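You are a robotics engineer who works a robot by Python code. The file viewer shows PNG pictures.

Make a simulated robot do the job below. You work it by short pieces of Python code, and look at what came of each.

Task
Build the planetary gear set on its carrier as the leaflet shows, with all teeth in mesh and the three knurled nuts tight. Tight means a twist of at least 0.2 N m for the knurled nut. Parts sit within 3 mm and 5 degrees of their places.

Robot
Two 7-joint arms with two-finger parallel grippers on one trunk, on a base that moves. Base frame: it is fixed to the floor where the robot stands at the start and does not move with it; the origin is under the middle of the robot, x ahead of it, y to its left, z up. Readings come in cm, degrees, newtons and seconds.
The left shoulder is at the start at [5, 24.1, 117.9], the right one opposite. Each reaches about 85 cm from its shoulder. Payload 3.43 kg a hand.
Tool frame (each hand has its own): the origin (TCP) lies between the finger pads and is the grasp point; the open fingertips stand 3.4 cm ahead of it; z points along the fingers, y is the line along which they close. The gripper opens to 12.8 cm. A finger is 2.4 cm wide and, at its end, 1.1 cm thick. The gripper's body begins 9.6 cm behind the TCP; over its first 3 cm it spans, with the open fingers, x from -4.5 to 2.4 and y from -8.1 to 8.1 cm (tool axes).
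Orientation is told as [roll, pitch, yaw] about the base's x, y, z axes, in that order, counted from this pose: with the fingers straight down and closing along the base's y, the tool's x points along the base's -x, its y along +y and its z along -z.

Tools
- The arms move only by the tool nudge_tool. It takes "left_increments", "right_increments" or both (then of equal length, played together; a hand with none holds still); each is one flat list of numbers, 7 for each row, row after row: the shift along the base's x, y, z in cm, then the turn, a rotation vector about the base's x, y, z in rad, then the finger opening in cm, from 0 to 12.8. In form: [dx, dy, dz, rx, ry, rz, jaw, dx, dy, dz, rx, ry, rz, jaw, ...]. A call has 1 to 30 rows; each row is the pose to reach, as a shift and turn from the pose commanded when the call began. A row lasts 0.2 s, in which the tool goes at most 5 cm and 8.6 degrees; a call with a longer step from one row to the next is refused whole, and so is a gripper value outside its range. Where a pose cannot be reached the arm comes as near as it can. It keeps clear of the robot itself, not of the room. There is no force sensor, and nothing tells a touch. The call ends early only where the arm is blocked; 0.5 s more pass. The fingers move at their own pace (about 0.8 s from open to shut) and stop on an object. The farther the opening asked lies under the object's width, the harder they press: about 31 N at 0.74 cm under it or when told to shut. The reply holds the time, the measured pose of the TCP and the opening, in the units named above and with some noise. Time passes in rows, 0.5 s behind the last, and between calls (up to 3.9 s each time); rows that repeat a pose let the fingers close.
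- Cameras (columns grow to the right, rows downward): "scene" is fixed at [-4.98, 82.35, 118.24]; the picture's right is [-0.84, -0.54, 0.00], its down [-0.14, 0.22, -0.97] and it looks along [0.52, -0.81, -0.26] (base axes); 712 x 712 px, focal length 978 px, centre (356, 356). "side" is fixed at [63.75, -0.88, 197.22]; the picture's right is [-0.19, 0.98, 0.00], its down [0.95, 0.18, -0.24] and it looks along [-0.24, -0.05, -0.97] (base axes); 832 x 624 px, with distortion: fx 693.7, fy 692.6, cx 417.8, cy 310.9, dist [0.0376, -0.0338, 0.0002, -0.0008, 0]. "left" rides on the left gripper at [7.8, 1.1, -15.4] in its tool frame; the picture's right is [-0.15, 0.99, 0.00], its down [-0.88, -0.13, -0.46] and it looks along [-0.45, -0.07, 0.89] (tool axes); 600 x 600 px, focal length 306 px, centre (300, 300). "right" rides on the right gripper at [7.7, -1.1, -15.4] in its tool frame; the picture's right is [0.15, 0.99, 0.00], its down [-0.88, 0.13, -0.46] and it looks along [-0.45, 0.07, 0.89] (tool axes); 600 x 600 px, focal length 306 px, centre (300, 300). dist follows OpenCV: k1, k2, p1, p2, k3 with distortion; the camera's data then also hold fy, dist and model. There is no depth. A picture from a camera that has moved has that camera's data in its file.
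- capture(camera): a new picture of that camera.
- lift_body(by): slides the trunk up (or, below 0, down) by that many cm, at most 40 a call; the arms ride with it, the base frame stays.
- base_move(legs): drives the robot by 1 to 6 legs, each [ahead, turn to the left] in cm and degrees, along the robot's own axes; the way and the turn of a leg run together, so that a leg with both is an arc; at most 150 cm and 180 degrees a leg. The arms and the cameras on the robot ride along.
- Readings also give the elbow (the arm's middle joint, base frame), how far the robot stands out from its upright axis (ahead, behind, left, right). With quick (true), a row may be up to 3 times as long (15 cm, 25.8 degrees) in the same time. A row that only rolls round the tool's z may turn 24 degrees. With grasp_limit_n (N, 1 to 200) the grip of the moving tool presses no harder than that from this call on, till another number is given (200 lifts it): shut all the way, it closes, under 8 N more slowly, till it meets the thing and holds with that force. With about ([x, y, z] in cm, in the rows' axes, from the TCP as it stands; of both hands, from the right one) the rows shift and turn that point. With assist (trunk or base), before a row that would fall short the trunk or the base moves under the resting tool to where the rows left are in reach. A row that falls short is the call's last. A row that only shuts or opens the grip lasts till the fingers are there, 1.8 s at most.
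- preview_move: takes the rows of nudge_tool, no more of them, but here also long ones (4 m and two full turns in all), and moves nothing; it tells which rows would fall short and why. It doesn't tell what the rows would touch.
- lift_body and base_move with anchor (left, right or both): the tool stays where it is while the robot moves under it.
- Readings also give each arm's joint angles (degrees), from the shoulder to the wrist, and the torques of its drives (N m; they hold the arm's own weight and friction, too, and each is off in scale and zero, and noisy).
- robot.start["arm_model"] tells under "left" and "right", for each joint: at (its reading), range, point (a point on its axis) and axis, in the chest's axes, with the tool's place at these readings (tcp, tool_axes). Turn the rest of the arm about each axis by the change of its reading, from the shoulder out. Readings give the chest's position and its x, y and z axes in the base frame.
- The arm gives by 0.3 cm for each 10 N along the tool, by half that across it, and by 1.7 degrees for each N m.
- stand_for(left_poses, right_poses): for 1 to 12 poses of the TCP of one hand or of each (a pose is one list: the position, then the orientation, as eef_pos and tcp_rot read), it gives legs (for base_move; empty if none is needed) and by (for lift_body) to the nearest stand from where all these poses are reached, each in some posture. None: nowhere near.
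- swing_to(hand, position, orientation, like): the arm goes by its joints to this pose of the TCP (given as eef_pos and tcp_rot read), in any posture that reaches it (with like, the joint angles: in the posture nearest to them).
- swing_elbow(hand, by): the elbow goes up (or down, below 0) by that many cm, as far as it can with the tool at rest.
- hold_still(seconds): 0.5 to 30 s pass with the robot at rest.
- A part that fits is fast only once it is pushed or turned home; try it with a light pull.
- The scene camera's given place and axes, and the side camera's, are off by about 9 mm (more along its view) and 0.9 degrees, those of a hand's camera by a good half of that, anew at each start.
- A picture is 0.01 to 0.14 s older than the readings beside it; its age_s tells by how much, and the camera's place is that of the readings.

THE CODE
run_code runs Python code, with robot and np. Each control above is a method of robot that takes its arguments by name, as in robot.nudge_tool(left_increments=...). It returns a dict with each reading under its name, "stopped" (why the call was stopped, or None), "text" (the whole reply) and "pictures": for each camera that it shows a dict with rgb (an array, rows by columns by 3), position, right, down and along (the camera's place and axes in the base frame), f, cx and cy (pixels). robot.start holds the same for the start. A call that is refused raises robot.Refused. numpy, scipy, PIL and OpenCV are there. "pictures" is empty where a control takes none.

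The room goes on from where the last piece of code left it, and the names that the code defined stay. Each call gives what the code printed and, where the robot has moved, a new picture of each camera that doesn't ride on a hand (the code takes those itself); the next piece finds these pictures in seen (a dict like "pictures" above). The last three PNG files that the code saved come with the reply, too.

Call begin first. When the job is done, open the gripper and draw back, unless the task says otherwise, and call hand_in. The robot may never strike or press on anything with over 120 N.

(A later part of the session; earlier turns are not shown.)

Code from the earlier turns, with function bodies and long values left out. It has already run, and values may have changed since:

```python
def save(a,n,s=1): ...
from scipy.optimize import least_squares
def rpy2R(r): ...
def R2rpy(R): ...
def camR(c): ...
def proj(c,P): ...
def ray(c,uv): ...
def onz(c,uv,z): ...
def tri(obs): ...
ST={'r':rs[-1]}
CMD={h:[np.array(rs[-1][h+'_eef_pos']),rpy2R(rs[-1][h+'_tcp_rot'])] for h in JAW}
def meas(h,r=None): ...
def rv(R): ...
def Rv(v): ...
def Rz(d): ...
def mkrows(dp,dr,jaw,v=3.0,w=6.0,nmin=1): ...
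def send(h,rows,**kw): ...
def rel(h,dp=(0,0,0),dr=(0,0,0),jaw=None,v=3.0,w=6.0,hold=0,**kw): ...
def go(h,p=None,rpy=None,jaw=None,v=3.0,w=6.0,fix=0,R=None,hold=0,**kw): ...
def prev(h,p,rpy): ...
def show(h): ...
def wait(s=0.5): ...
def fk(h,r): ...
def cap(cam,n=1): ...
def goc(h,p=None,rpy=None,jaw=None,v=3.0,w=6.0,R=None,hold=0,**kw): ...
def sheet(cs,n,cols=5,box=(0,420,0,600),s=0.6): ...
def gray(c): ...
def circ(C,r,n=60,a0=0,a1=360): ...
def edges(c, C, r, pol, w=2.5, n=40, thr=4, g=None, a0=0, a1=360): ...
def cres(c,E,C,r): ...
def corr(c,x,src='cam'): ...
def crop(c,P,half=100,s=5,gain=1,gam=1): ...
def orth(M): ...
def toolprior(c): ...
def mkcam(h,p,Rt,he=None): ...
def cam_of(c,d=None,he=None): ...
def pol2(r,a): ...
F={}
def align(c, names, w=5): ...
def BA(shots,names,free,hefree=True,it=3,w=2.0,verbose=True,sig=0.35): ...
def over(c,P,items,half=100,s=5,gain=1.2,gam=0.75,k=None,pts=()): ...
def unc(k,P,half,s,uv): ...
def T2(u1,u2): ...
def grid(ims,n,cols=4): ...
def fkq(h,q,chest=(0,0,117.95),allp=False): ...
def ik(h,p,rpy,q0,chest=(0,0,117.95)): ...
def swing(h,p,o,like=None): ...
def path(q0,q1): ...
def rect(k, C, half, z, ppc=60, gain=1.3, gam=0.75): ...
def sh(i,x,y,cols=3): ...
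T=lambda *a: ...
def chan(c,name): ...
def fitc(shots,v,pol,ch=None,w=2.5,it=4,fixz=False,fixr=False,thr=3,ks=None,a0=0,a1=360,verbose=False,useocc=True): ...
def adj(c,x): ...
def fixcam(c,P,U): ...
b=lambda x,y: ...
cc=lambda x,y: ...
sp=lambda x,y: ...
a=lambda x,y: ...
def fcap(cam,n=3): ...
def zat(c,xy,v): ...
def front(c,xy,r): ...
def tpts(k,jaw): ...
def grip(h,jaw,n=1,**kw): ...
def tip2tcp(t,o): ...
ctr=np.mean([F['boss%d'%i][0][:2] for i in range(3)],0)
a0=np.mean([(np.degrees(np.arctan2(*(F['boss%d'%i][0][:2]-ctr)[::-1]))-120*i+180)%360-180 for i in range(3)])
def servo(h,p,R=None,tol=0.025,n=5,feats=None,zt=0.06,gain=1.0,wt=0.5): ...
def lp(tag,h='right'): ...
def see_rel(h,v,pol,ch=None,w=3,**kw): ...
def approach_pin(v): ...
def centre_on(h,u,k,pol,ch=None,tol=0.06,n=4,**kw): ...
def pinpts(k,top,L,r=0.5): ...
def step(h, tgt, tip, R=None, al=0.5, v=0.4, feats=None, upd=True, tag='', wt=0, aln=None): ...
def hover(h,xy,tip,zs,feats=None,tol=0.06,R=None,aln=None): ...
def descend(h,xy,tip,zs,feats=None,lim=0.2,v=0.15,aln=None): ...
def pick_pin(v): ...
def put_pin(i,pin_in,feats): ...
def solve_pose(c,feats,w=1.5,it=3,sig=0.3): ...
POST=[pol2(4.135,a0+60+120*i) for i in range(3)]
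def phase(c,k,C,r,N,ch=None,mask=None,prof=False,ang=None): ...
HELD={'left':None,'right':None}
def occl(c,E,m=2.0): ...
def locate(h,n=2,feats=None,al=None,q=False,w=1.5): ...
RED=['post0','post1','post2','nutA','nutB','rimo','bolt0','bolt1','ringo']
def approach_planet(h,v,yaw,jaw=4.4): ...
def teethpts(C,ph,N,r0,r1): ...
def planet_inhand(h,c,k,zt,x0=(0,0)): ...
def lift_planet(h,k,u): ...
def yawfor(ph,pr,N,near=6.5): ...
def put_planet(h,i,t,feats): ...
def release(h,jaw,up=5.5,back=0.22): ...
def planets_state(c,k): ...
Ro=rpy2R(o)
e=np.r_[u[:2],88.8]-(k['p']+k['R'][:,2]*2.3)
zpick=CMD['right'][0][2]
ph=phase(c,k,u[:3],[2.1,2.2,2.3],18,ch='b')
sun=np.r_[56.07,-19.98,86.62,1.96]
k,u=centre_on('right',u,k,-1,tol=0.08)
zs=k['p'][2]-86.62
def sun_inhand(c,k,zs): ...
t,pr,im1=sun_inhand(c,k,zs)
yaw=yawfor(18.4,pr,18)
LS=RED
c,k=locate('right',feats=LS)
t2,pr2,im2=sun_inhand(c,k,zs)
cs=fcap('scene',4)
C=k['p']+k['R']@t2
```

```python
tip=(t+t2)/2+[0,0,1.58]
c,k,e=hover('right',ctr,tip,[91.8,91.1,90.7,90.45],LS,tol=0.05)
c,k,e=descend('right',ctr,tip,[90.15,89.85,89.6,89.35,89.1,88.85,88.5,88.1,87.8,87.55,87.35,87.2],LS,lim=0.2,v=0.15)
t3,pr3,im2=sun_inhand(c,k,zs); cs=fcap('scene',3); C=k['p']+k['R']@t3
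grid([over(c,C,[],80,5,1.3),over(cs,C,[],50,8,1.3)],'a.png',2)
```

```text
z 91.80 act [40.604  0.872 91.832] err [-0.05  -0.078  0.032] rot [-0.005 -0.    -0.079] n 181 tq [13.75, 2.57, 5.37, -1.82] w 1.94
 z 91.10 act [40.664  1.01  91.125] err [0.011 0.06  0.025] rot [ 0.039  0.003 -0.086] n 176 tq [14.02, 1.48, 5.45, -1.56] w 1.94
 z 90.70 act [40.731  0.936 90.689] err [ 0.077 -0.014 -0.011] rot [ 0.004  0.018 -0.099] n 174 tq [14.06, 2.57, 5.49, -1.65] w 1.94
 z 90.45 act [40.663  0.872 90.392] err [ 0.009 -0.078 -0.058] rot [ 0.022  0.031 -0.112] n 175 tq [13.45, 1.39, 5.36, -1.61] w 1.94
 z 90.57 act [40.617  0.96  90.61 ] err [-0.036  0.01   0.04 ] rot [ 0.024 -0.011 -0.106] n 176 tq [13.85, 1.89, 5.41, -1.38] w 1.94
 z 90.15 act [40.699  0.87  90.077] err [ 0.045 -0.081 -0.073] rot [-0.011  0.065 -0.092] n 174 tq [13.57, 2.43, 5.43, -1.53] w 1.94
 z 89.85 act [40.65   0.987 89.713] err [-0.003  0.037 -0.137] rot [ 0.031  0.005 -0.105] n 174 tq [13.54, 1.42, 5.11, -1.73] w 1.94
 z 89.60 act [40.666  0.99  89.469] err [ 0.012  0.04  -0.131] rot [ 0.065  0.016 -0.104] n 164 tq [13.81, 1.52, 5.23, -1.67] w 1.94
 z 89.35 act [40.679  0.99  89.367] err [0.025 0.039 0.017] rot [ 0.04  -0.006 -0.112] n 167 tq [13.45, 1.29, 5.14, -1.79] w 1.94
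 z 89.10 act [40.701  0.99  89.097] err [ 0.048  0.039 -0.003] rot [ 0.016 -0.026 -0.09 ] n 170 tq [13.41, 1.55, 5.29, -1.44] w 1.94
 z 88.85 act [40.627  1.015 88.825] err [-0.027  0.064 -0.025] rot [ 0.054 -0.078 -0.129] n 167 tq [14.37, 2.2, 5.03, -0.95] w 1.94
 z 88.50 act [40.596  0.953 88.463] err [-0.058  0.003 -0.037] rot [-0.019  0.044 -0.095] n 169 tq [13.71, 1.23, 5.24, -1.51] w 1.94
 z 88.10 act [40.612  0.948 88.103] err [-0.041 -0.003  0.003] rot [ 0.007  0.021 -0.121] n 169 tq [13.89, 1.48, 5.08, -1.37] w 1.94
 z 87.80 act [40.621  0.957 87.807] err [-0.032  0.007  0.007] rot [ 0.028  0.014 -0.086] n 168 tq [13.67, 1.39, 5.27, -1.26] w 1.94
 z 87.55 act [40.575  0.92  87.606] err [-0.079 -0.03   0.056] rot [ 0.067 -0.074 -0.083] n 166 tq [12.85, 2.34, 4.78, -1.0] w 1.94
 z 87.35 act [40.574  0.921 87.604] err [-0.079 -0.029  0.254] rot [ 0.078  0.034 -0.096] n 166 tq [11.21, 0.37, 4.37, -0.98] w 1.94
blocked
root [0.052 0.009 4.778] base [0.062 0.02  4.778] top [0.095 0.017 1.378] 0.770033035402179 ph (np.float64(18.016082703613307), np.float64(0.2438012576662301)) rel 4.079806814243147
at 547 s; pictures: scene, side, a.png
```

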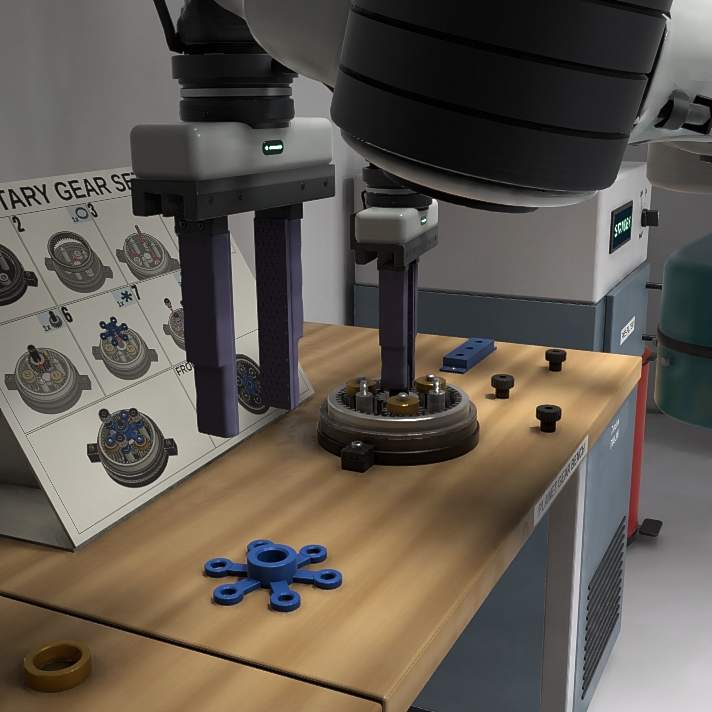

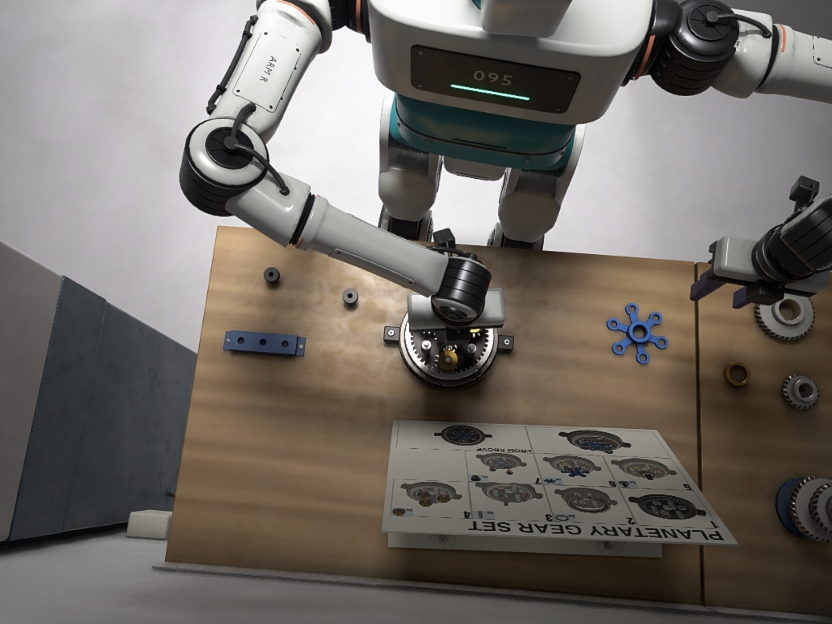

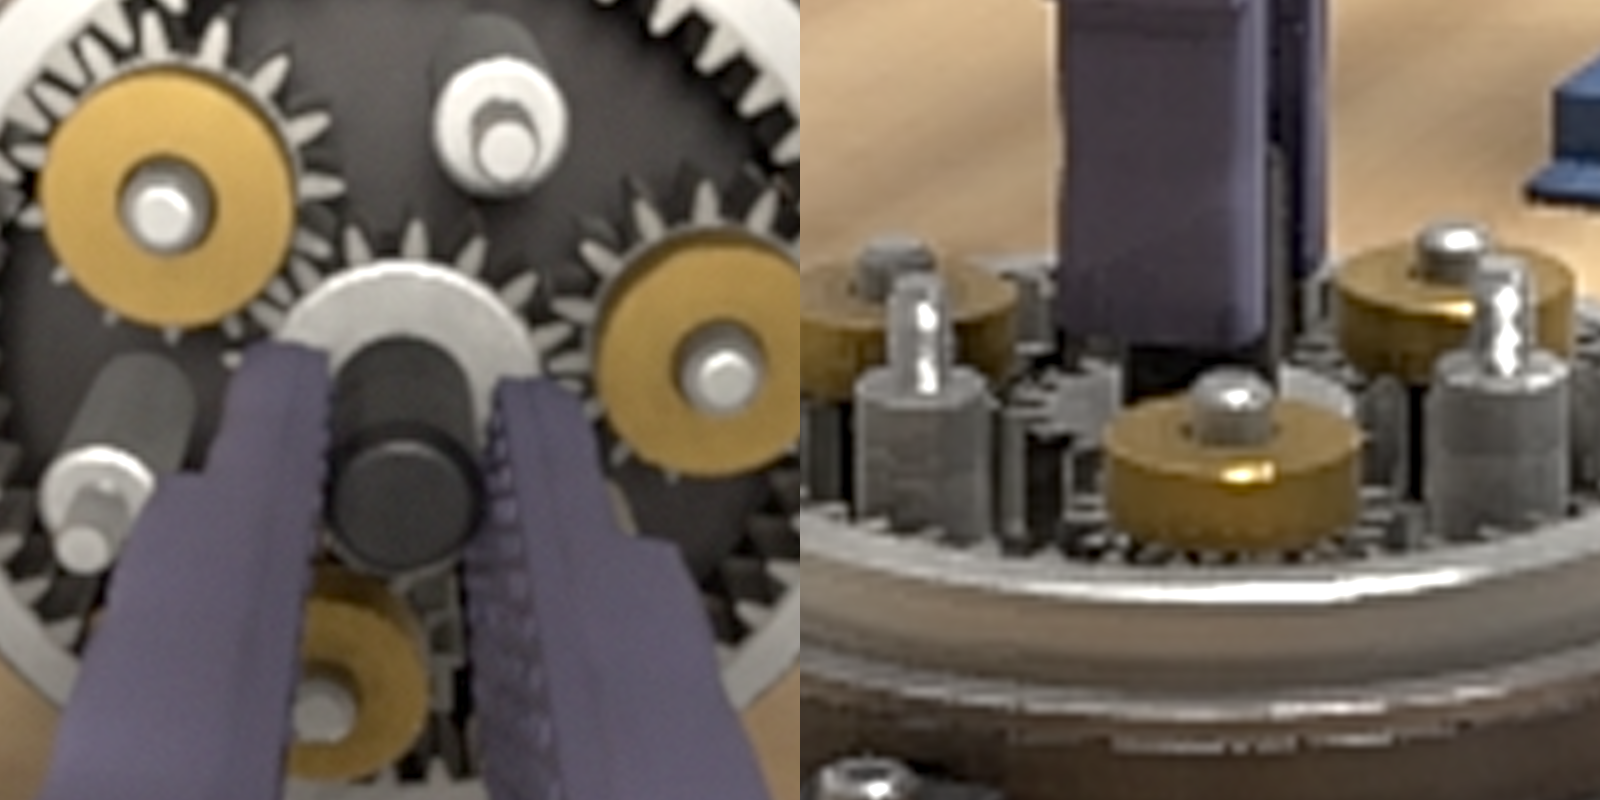

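```python
for i in range(5):
    c,k,e=step('right',np.r_[ctr,87.75],tip,al=0.4,v=0.15,feats=LS)
    c,k,e=step('right',np.r_[ctr,87.55],tip,upd=False,v=0.1,feats=LS)
    if np.linalg.norm(e[:2])<0.04 and (k['p']+k['R']@tip)[2]<87.64: break
grip('right',2.7); HELD['right']=None; rel('right',[0,0,5],v=0.8)
ims=[]; TV=[]
for p,o in [([48,2,98],[0,0,6]),([41,-6,98],[0,0,-84])]:
    goc('right',p,o,jaw=12); wait(0.5); c,k=locate('right',feats=LS); TV.append(c); print(planets_state(c,k)); ims.append(rect(k,ctr,8.2,89.22,55,gain=1.1))
print(fitc(TV,np.r_[ctr,92.6,0.77],-1,w=2,thr=2,fixz=True))
grid(ims,'a.png',2)
goc('right',[42,-26,101],[0,0,-10],jaw=4)
```

```text
z 87.75 act [40.571  0.898 87.674] err [-0.082 -0.052 -0.076] rot [-0.004  0.023 -0.096] n 167 tq [14.42, 2.19, 5.47, -1.0] w 1.94
 z 87.55 act [40.694  0.954 87.606] err [0.04  0.004 0.056] rot [ 0.03  -0.037 -0.12 ] n 167 tq [13.26, 2.15, 4.96, -0.67] w 1.94
 z 87.75 act [40.649  0.918 87.812] err [-0.004 -0.032  0.062] rot [-0.023 -0.002 -0.059] n 167 tq [14.17, 2.22, 5.61, -0.98] w 1.94
 z 87.55 act [40.671  0.923 87.608] err [ 0.017 -0.027  0.058] rot [ 0.056  0.01  -0.093] n 166 tq [13.66, 1.12, 5.46, -1.69] w 1.94
loc [48.014  1.769 98.067] [-0.171  0.215  6.017] cmd [48.  2. 98.] n 214 med 0.10 d [-0.025 -0.019 -0.011]
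[[-0.013 -0.013 15.885  0.252]
 [-0.029  0.023 14.266  0.284]
 [-0.028 -0.026 17.956  0.234]]
loc [40.895 -6.013 98.08 ] [  0.144  -0.115 -83.948] cmd [41. -6. 98.] n 206 med 0.15 d [-0.03  -0.06   0.037]
[[-0.029 -0.009 15.722  0.244]
 [-0.041  0.024 14.452  0.264]
 [-0.037 -0.022 18.493  0.206]]
[40.63   0.909 92.6    0.765]
at 562 s; pictures: scene, side, a.png
```

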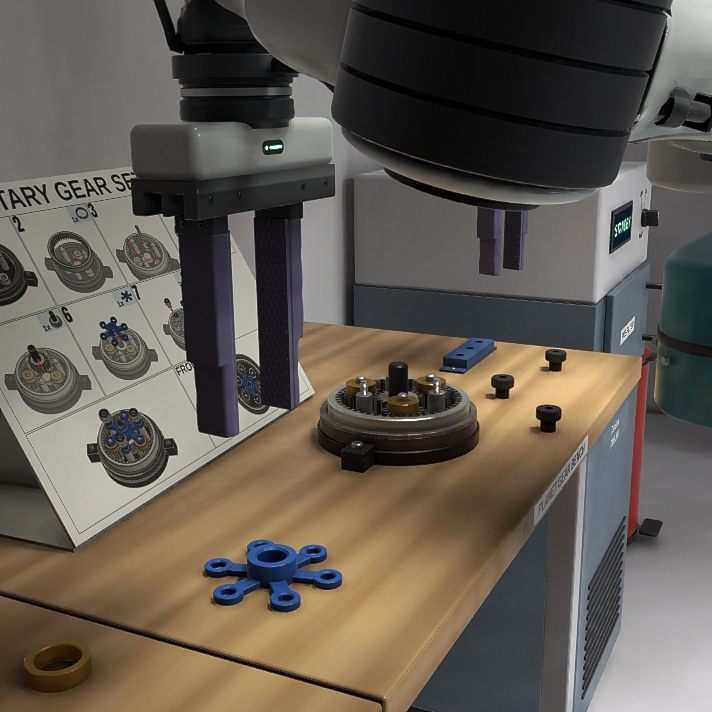

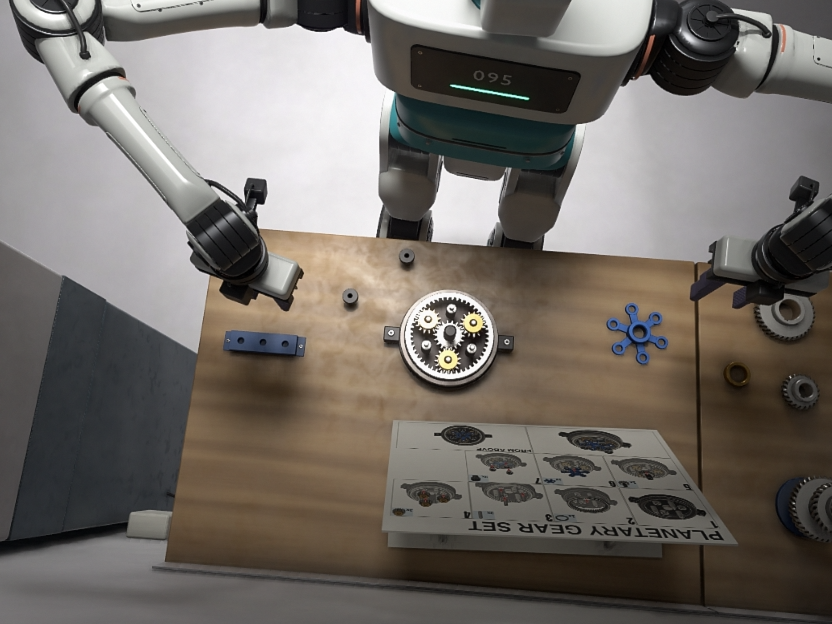

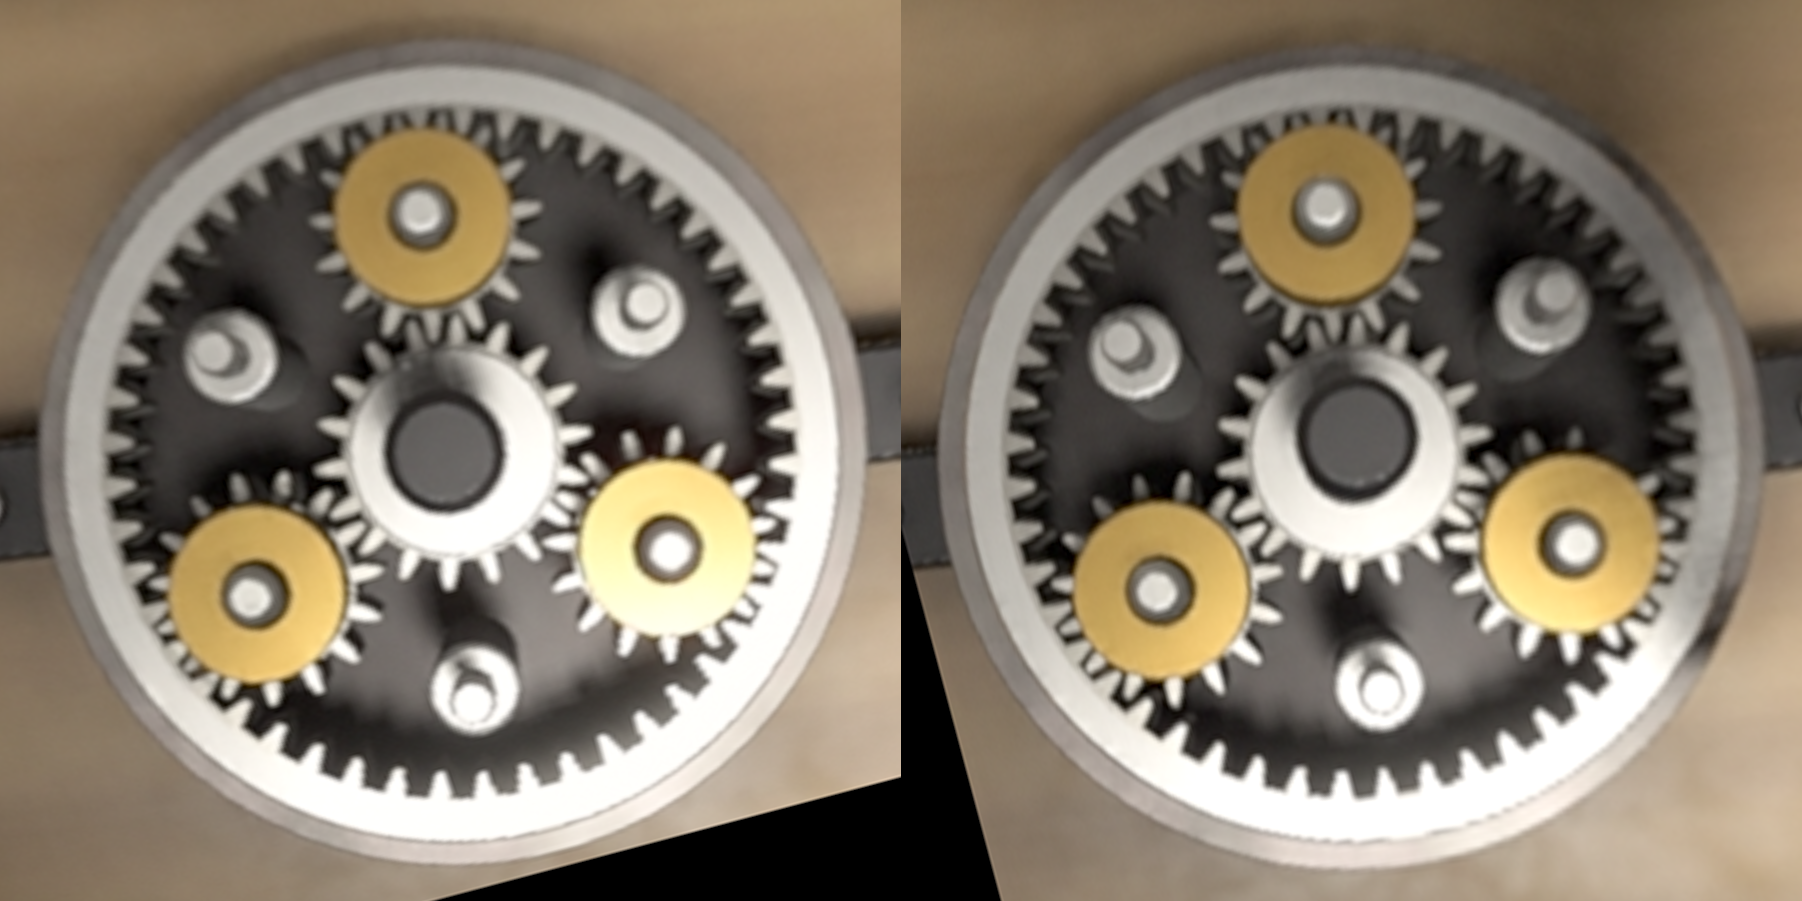

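```python
SPV=[]
for p,o in [([39,31.5,94.5],[0,0,0]),([34,27,94.5],[0,0,-75]),([35.5,33,94.5],[0,0,40])]:
    goc('left',p,o,jaw=12); wait(0.5); SPV.append(cap('left',3))
show('left')
def spider_eyes(c,k,C,ze,ang,verbose=True):
    out=[]
    for i in range(6):
        p=np.r_[np.array(C[:2])+4.135*np.array([np.cos(np.radians(ang+60*i)),np.sin(np.radians(ang+60*i))]),ze]
        try: out.append(np.r_[fitc([c],np.r_[p,1.0],-1,'br',w=2.5,fixz=True,ks=[k]),fitc([c],np.r_[p,0.58],1,'br',w=2,fixz=True,ks=[k])])
        except Exception as e: out.append(np.full(8,np.nan))
    return np.array(out)
for c in SPV:
    k=cam_of(c); E=spider_eyes(c,k,[33.72,31.39],85.45,19); C=np.nanmean(E[:,:2],0)
    print(C,np.c_[E[:,3],E[:,7],np.linalg.norm(E[:,:2]-C,axis=1),np.degrees(np.arctan2(*(E[:,:2]-C).T[::-1]))%60].T)
grid([rect(cam_of(c),[33.72,31.39],5.5,85.45,55) for c in SPV],'a.png',3)
```

```text
left [35.69, 33.05, 94.53] [0.1, 0.2, 39.9] w 11.99 q [73.9, 76.5, -76.3, 124.5, 86.0, -90.5, 87.4] elb [13.73, 53.73, 117.96] chest [-0.05, 0.0, 120.17]
[33.733 31.323] [[ 1.041  1.042  1.044  1.042  1.047  1.05 ]
 [ 0.541  0.548  0.567  0.568  0.55   0.532]
 [ 4.149  4.142  4.145  4.152  4.15   4.142]
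 [19.328 19.253 19.164 19.311 19.273 19.28 ]]
[33.674 31.385] [[ 1.045  1.039  1.047  1.046  1.048  1.047]
 [ 0.541  0.559  0.564  0.555  0.543  0.525]
 [ 4.145  4.145  4.138  4.15   4.136  4.133]
 [19.113 19.106 19.228 19.299 19.118 19.27 ]]
[33.756 31.403] [[ 1.039  1.045  1.05   1.036  1.047  1.055]
 [ 0.523  0.522  0.543  0.563  0.549  0.53 ]
 [ 4.147  4.134  4.133  4.139  4.139  4.132]
 [19.258 19.33  19.232 19.232 19.274 19.204]]
at 572 s; pictures: scene, side, a.png
```

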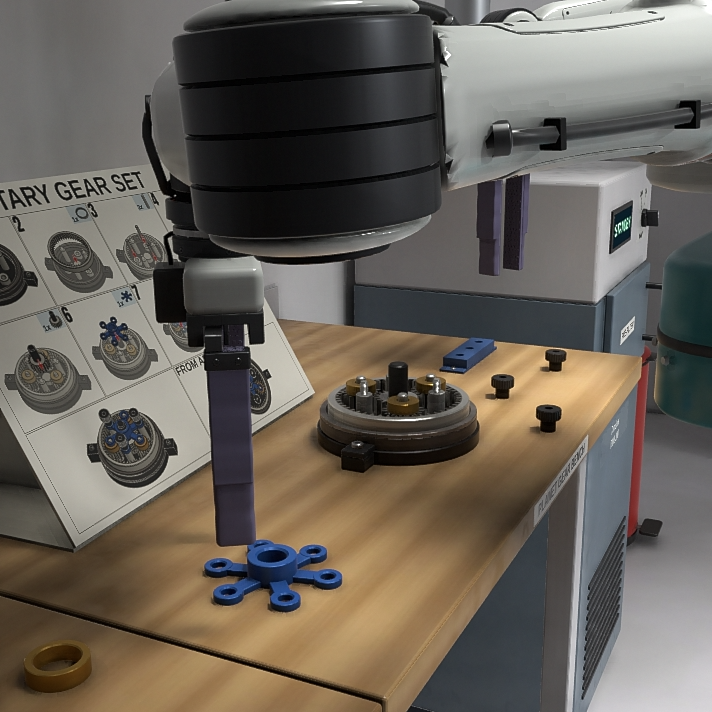

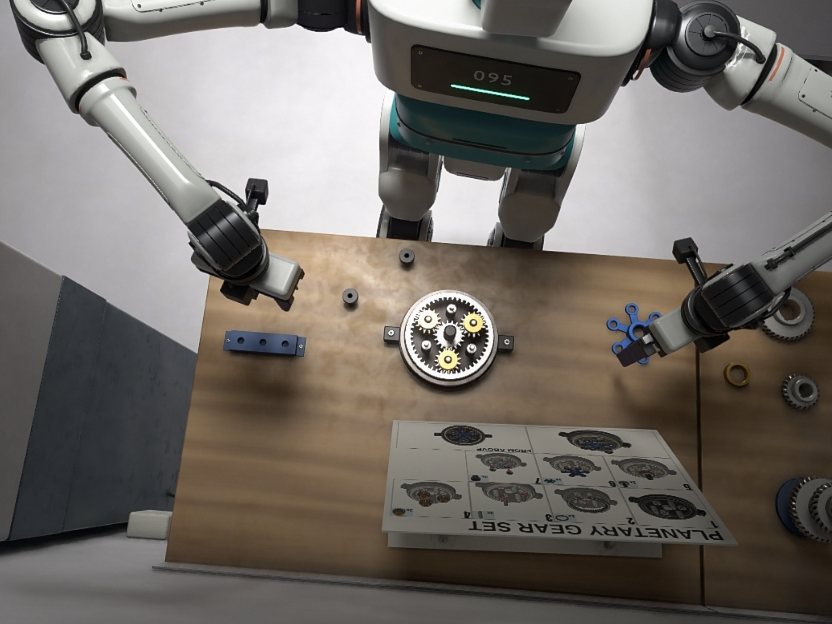

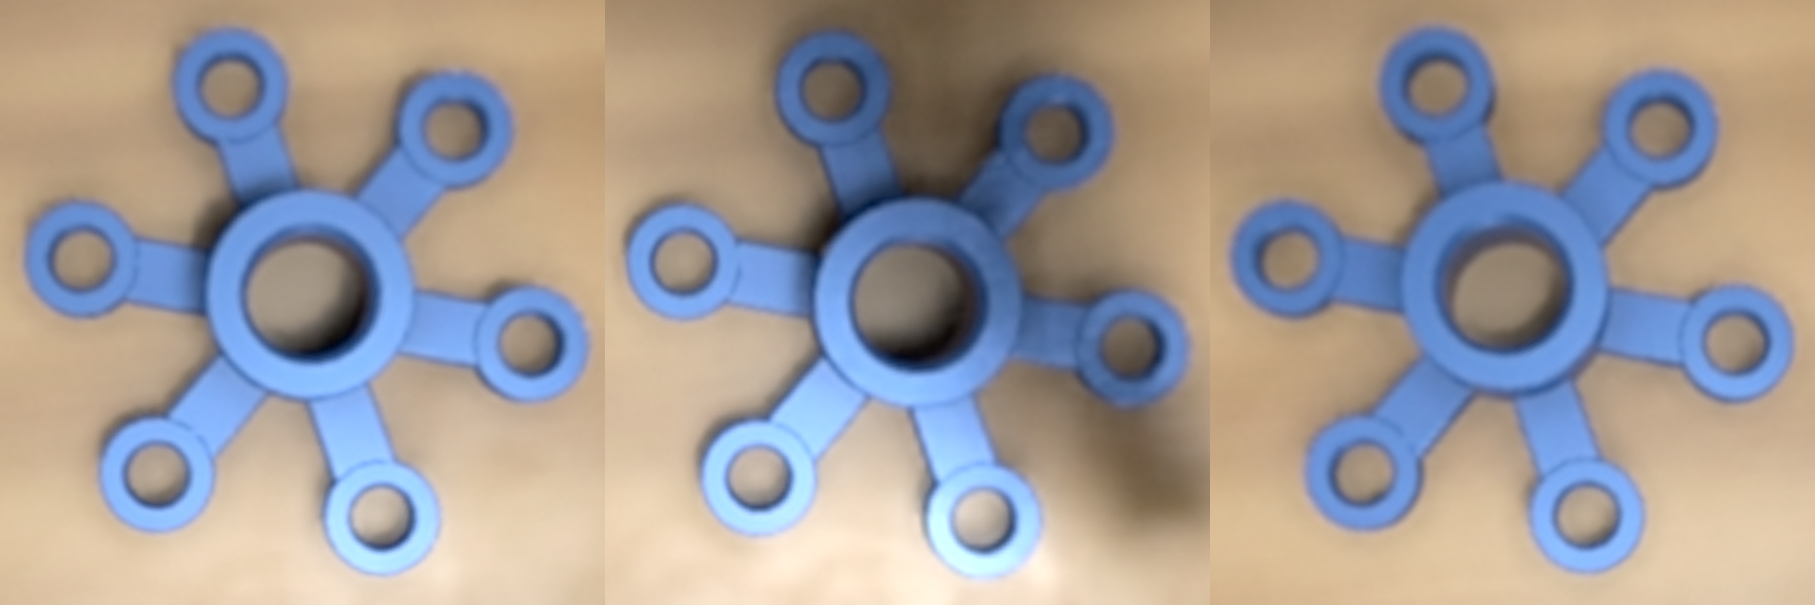

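```python
SC=np.array([33.72,31.37]); SA=19.24
def sp_pose(c,k,C,ze,ang):
    Es=[]; C=np.array(C[:2],float)
    for it in range(4):
        P=lambda x,i: np.r_[x[:2]+4.14*np.array([np.cos(x[2]+np.pi/3*i),np.sin(x[2]+np.pi/3*i)]),ze]
        x0=np.r_[C,np.radians(ang)]; Es=[]
        for i in range(6):
            E=edges(k,P(x0,i),1.045,-1,3 if it<2 else 1.5,n=24,thr=5,g=chan(c,'br'),a0=ang+60*i-140,a1=ang+60*i+140); Es.append(E[~occl(c,E)])
        s=least_squares(lambda x:np.concatenate([cres(k,E,P(x,i),1.045) for i,E in enumerate(Es) if len(E)]),x0,loss='cauchy',f_scale=0.3,x_scale=[.01,.01,.002])
        C=s.x[:2]; ang=np.degrees(s.x[2])
    return np.r_[C,ze],ang,[np.r_[P(s.x,i),1.045] for i in range(6)],(len(s.fun),np.median(abs(s.fun)))
goc('left',np.r_[SC,94],[0,0,SA],jaw=4.8,v=1.5); goc('left',np.r_[SC,91],v=1); wait(0.5)
c=cap('left',2); k=cam_of(c); C,an,eyes,q=sp_pose(c,k,SC,85.42,SA); print(C-k['p'],an,q); assert np.linalg.norm(C[:2]-SC)<0.25 and abs(an-SA)<1
goc('left',np.r_[SC,89.15],v=0.5); wait(0.5)
for i in range(4):
    c=cap('left',2); k=cam_of(c); C,an,eyes,q=sp_pose(c,k,SC,85.42,SA); e=(C-k['p'])*[1,1,0]; print(C-k['p'],an,q)
    assert np.linalg.norm(e)<0.4
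    if np.linalg.norm(e)<0.07 or i==3: break
    rel('left',e*0.8); wait(0.5)
ze=k['p'][2]-85.42
grip('left',3.9); grip('left',2.6); print(ST['r']['left_gripper_width'])
rel('left',[0,0,1],v=0.4); rel('left',[0,0,8.5],v=1.5); wait(0.5)
def sp_inhand(c,k):
    y=R2rpy(k['R'])[2]; C,an,eyes,q=sp_pose(c,k,k['p']+k['R'][:,2]*ze,(k['p']+k['R'][:,2]*ze)[2],y); t=k['R'].T@(C-k['p']); print('spider in hand',t,an-y,q); return t,an-y,eyes
c=cap('left',3); k=cam_of(c); t,da,eyes=sp_inhand(c,k); im1=over(c,k['p']+k['R']@t,eyes,110,4)
goc('left',[37,14,98.7],[0,0,a0-da],v=2); goc('left',np.r_[ctr,98.3],v=2); wait(0.5)
tl=lambda i:t+4.14*np.array([np.cos(np.pi/3*i),np.sin(np.pi/3*i),0])
HELD['left']=[[np.r_[t-[0,0,1.3],1.8],np.r_[t+[0,0,0.4],1.8]]]+[[np.r_[tl(i)-[0,0,.1],1.05],np.r_[tl(i)+[0,0,.4],1.05],np.r_[t,0.6]] for i in range(6)]
c,k=locate('left',feats=LS); t2,da2,eyes=sp_inhand(c,k); cs=fcap('scene',4); C=k['p']+k['R']@t2
grid([im1,over(c,C,eyes+LS,110,4)],'a.png',2); save(over(cs,C-[0,0,2],eyes,80,6,1.3),'b.png')
```

```text
[-0.092  0.044 -5.616] 19.207759883678694 (100, np.float64(0.17971684440197938))
[ 0.051  0.069 -3.677] 19.252930230274984 (91, np.float64(0.2150286268244808))
[-0.035  0.011 -3.657] 19.229510647939964 (91, np.float64(0.17349510905703452))
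3.51
spider in hand [ 0.005 -0.012  3.657] 0.10539240217806878 (94, np.float64(0.21153123297053794))
loc [40.703  0.97  98.193] [-0.095  0.069  6.461] cmd [40.653  0.95  98.3  ] n 148 med 0.13 d [ 0.018 -0.018 -0.037]
spider in hand [-0.003 -0.009  3.657] 0.11014475487463571 (93, np.float64(0.42323727965687163))
at 587 s; pictures: scene, side, a.png, b.png
```

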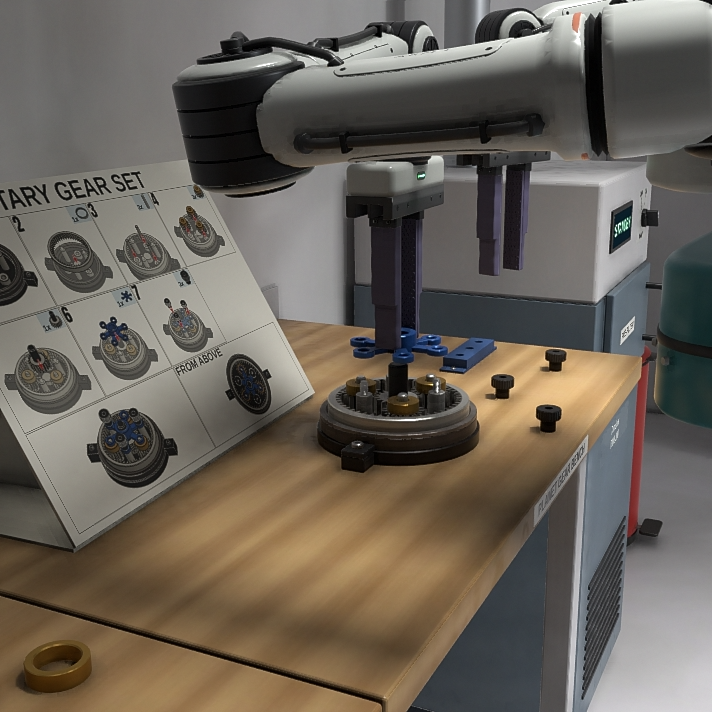

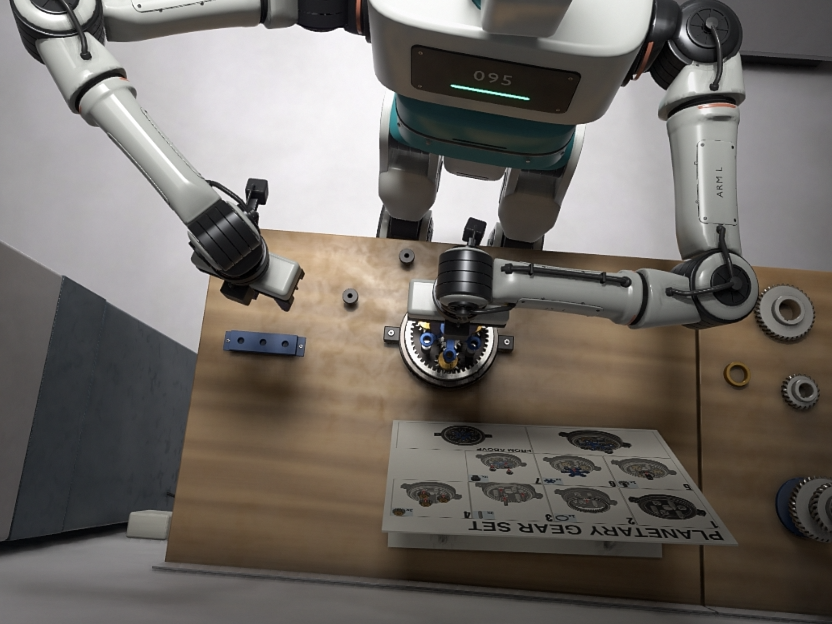

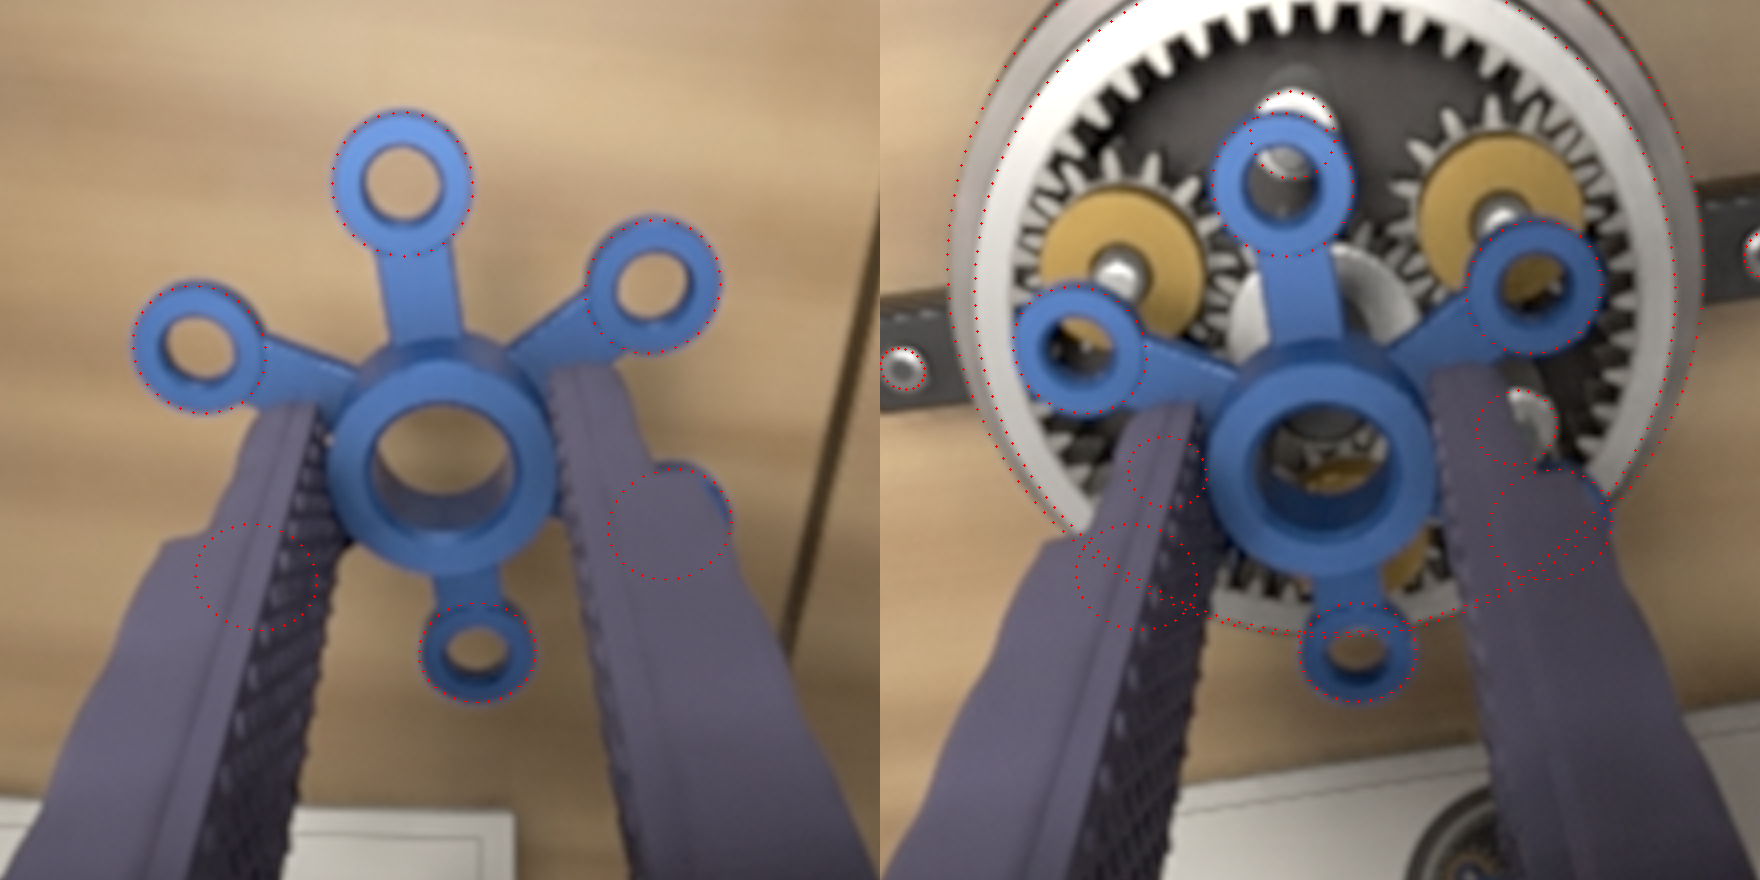

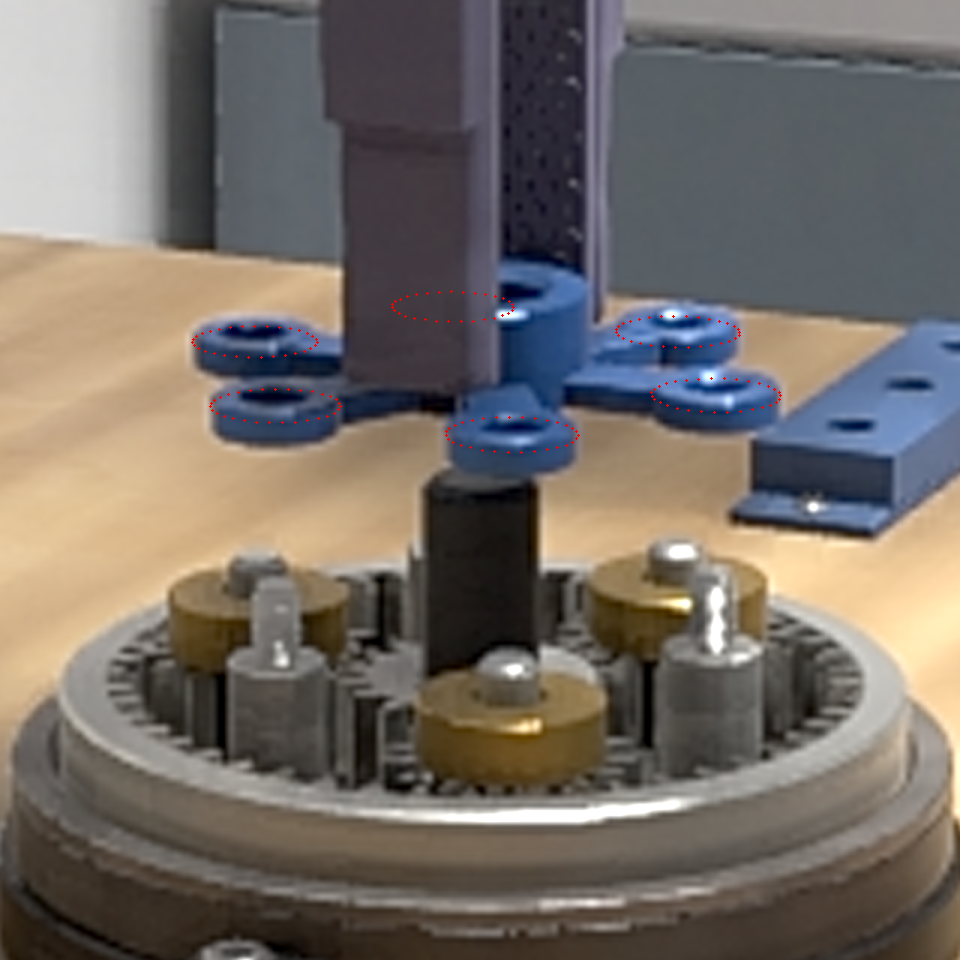

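```python
LF=['nutA','nutB','rimo','bolt0','bolt1','ringo']
tip=(t+t2)/2+[0,0,0.39]
c,k,e=hover('left',ctr,tip,[93.8,93.4,93.1,92.9],LF)
c,k,e=descend('left',ctr,tip,[92.6,92.3,91.9,91.6,91.3,91.05],LF,lim=0.22,v=0.2)
if e[2]<0.2:
    c,k,e=descend('left',ctr,tip,[90.85,90.65,90.45,90.25,90.05,89.9],LF,lim=0.22,v=0.15)
t3,da3,eyes=sp_inhand(c,k); cs=fcap('scene',4); C=k['p']+k['R']@t3
grid([over(c,C,[],110,4),over(cs,C,[],80,5.5,1.3)],'a.png',2)
```

```text
z 93.80 act [40.787  0.962 93.743] err [ 0.134  0.012 -0.057] rot [-0.113  0.098  0.105] n 145 tq [20.24, -0.36, 6.42, 0.62] w 3.51
 z 93.40 act [40.613  0.854 93.419] err [-0.041 -0.096  0.019] rot [-0.114  0.152  0.092] n 146 tq [20.07, -0.62, 6.26, 0.65] w 3.51
 z 93.10 act [40.557  0.942 93.093] err [-0.096 -0.008 -0.007] rot [-0.118  0.105  0.081] n 147 tq [20.59, -0.28, 6.39, 0.55] w 3.51
 z 92.90 act [40.664  1.007 92.932] err [0.01  0.057 0.032] rot [-0.133  0.109  0.09 ] n 148 tq [19.56, -0.16, 6.36, 0.66] w 3.51
 z 92.60 act [40.667  1.015 92.674] err [0.014 0.065 0.074] rot [-0.122  0.095  0.117] n 141 tq [19.22, -0.07, 6.08, 0.69] w 3.51
 z 92.30 act [40.685  1.022 92.39 ] err [0.032 0.072 0.09 ] rot [-0.093  0.093  0.103] n 148 tq [19.45, -0.07, 6.24, 0.77] w 3.51
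 z 91.90 act [40.702  0.988 91.944] err [0.049 0.038 0.044] rot [-0.136  0.1    0.124] n 149 tq [19.47, -0.97, 6.12, 0.6] w 3.51
 z 91.60 act [40.693  0.983 91.609] err [0.04  0.033 0.009] rot [-0.119  0.122  0.119] n 146 tq [19.62, -1.06, 6.26, 0.81] w 3.51
 z 91.30 act [40.699  0.963 91.237] err [ 0.046  0.012 -0.063] rot [-0.134  0.139  0.113] n 149 tq [19.48, -0.96, 6.19, 0.71] w 3.51
 z 91.05 act [40.7    0.96  90.988] err [ 0.047  0.009 -0.062] rot [-0.108  0.122  0.103] n 152 tq [19.41, -0.54, 6.18, 0.77] w 3.51
 z 90.85 act [40.707  0.964 90.752] err [ 0.054  0.013 -0.098] rot [-0.116  0.121  0.123] n 152 tq [19.49, -0.5, 6.2, 0.8] w 3.51
 z 90.65 act [40.637  0.917 90.538] err [-0.017 -0.034 -0.112] rot [-0.104  0.102  0.11 ] n 150 tq [19.28, -0.8, 6.19, 0.91] w 3.51
 z 90.45 act [40.639  0.924 90.388] err [-0.014 -0.027 -0.062] rot [-0.127  0.1    0.098] n 154 tq [19.48, -0.47, 6.16, 0.79] w 3.51
 z 90.25 act [40.68   0.878 90.277] err [ 0.026 -0.072  0.027] rot [-0.06   0.184  0.109] n 151 tq [18.37, -0.18, 5.67, 1.09] w 3.51
 z 90.05 act [40.709  0.894 90.284] err [ 0.056 -0.056  0.234] rot [-0.022  0.214  0.118] n 154 tq [16.86, -0.55, 4.56, 0.29] w 3.51
blocked
spider in hand [ 0.013 -0.013  3.657] 0.16842837358804363 (94, np.float64(0.25316125475433715))
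at 598 s; pictures: scene, side, a.png
```

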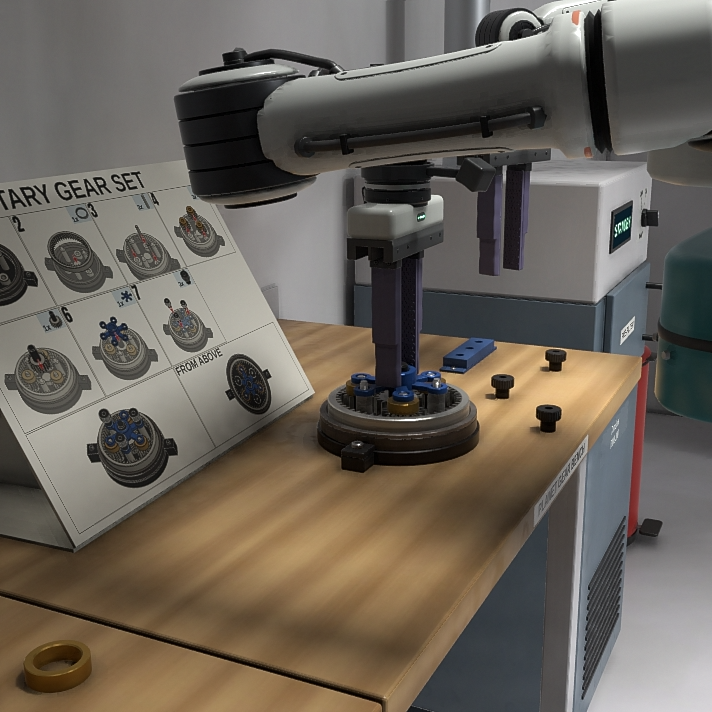

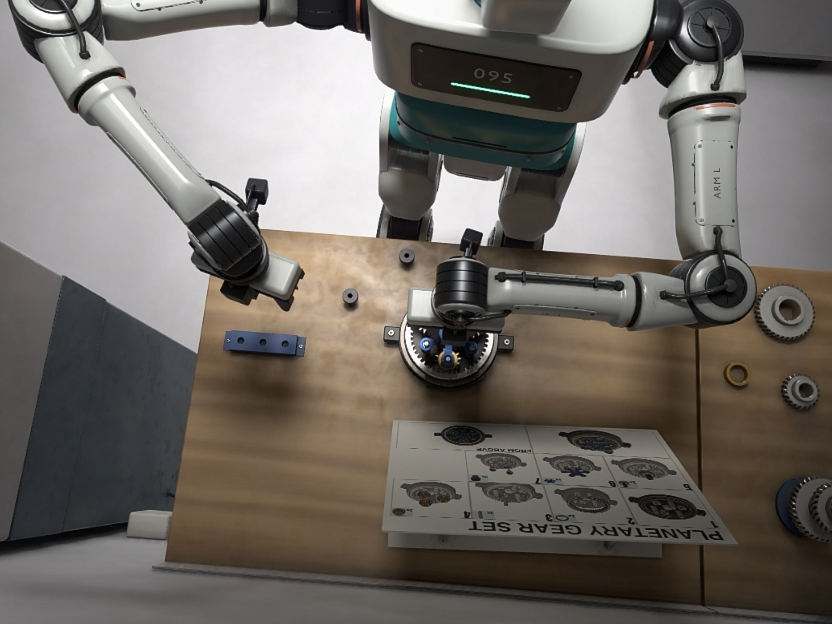

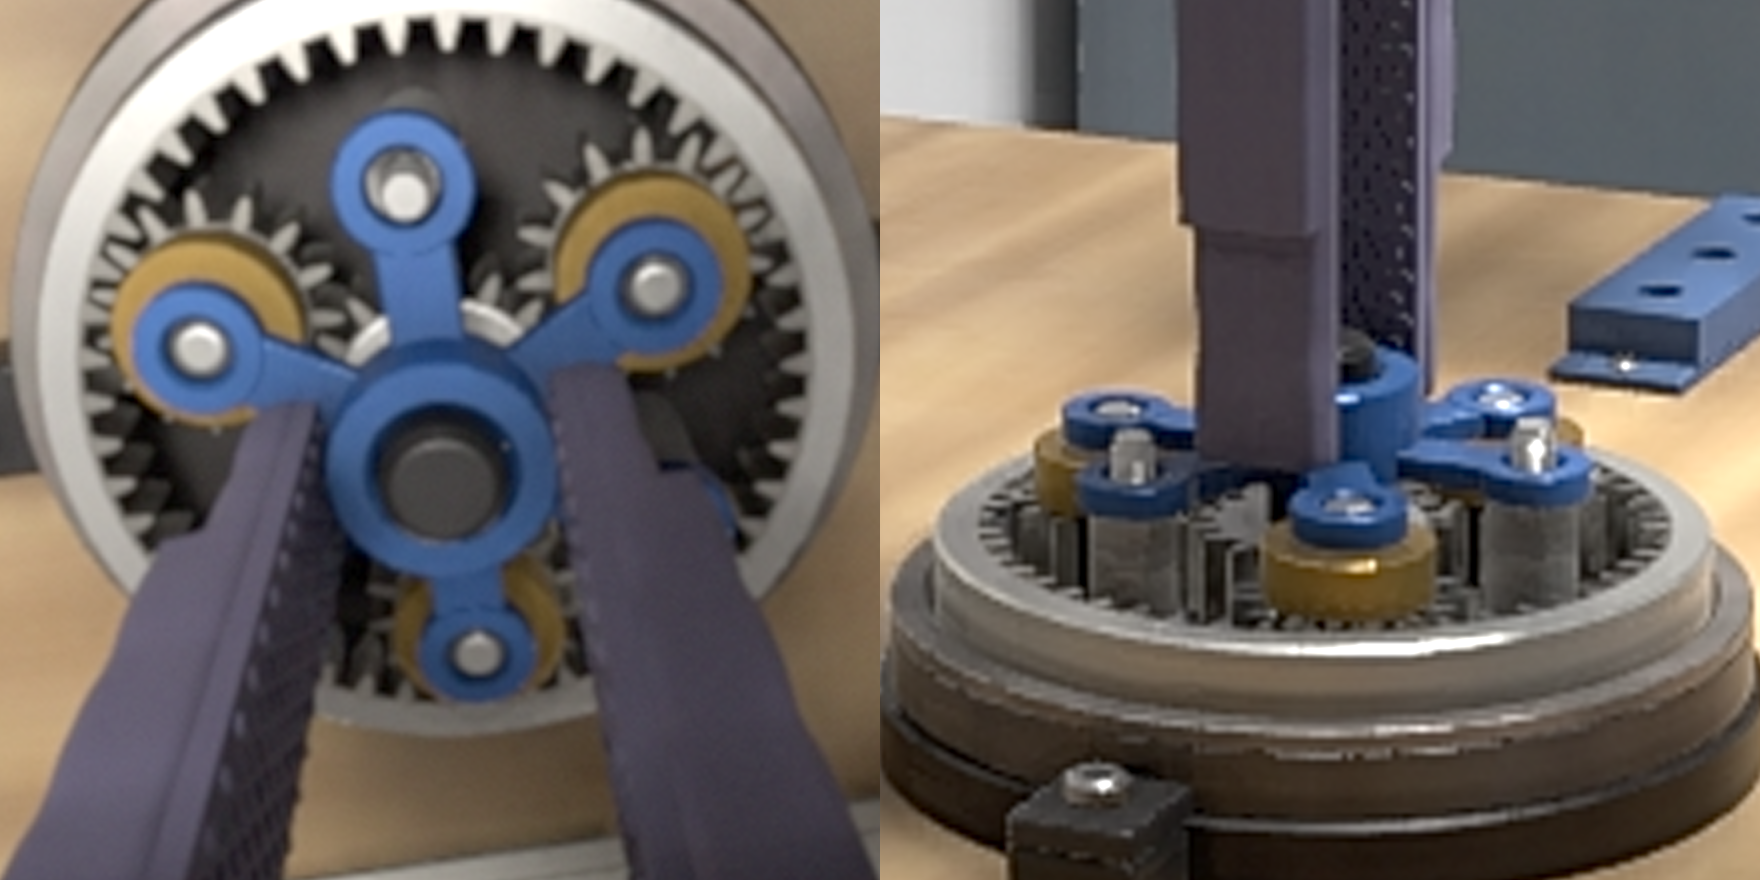

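```python
for i in range(4):
    c,k,e=step('left',np.r_[ctr,90.45],tip,al=0.4,v=0.15,feats=LF)
    c,k,e=step('left',np.r_[ctr,90.22],tip,upd=False,v=0.1,feats=LF)
    if np.linalg.norm(e[:2])<0.045 and (k['p']+k['R']@tip)[2]<90.31: break
grip('left',4.1); HELD['left']=None; rel('left',[0,0,5],v=0.8)
goc('left',[36,15,103],[0,0,0]); goc('left',[28,42,103],[0,0,0],jaw=5)
TV=[]
for p,o in [([47,1,99],[0,0,6]),([42,3,98.5],[0,0,55]),([41,-4,98.5],[0,0,-84]),([38,0,98.5],[0,0,-170])]:
    goc('right',p,o,jaw=12); wait(0.5); c,k=locate('right',feats=LF); TV.append(c); print(sp_pose(c,k,ctr,90.67,a0)[:2])
for i in range(6):
    F['eye%d'%i]=[fitc(TV,np.r_[pol2(4.14,a0+60*i),90.7,1.04],-1,'br',w=2,verbose=True),-1,'br']
F['sunt']=[fitc(TV,np.r_[ctr,92.6,0.77],-1,w=2,thr=2,verbose=True),-1]
F['sphub']=[fitc(TV,np.r_[ctr,92.0,1.76],-1,'br',w=2,verbose=True),-1,'br']
for i in range(3): print(fitc(TV,np.r_[POST[i],91.6,0.3],-1,w=1.5,fixz=True)[:2]-POST[i])
grid([over(c,np.r_[ctr,90],['eye%d'%i for i in range(6)]+['sunt'],110,4) for c in TV[:2]],'a.png',2)
goc('right',[40,-10,99],[0,0,0],jaw=4)
cs=fcap('scene',6); save(crop(cs,np.r_[ctr,89.5],85,7,1.2,0.75)[0][200:1000],'b.png')
```

```text
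z 90.45 act [40.7    0.9   90.446] err [ 0.046 -0.051 -0.004] rot [-0.14   0.149  0.121] n 151 tq [20.5, -0.34, 6.39, 0.88] w 3.51
 z 90.22 act [40.668  0.973 90.278] err [0.015 0.022 0.058] rot [-0.13   0.142  0.148] n 153 tq [19.42, -0.89, 5.53, 0.81] w 3.51
loc [47.083  1.08  99.051] [-0.184  0.205  5.983] cmd [47.  1. 99.] n 181 med 0.08 d [-0.05  -0.077  0.005]
(array([40.616,  0.995, 90.67 ]), np.float64(6.5311811071590125))
loc [41.959  2.962 98.603] [ 0.325  0.132 55.013] cmd [42.   3.  98.5] n 162 med 0.14 d [-0.002  0.068 -0.059]
(array([40.615,  1.014, 90.67 ]), np.float64(6.508171005465013))
loc [40.952 -4.026 98.496] [  0.146  -0.135 -83.899] cmd [41.  -4.  98.5] n 159 med 0.11 d [-0.049 -0.003 -0.015]
(array([40.604,  0.961, 90.67 ]), np.float64(6.581464007644091))
loc [37.93   0.029 98.571] [   0.006    0.062 -170.11 ] cmd [38.   0.  98.5] n 147 med 0.14 d [ 0.003 -0.038  0.054]
(array([40.595,  0.978, 90.67 ]), np.float64(6.5013021264778565))
[44.717  1.452 90.735  1.052] n 105 med 0.12
[42.245  4.751 90.881  1.062] n 105 med 0.11
[38.15   4.299 90.767  1.039] n 103 med 0.15
[36.494  0.507 90.896  1.047] n 101 med 0.11
[38.969 -2.797 90.788  1.025] n 101 med 0.11
[43.059 -2.326 90.864  1.058] n 104 med 0.10
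[40.62   0.904 92.653  0.768] n 92 med 0.15
[40.614  0.986 92.193  1.764] n 196 med 0.33
[-0.028  0.006]
[-0.021  0.004]
[-0.018  0.007]
at 628 s; pictures: scene, side, a.png, b.png
```

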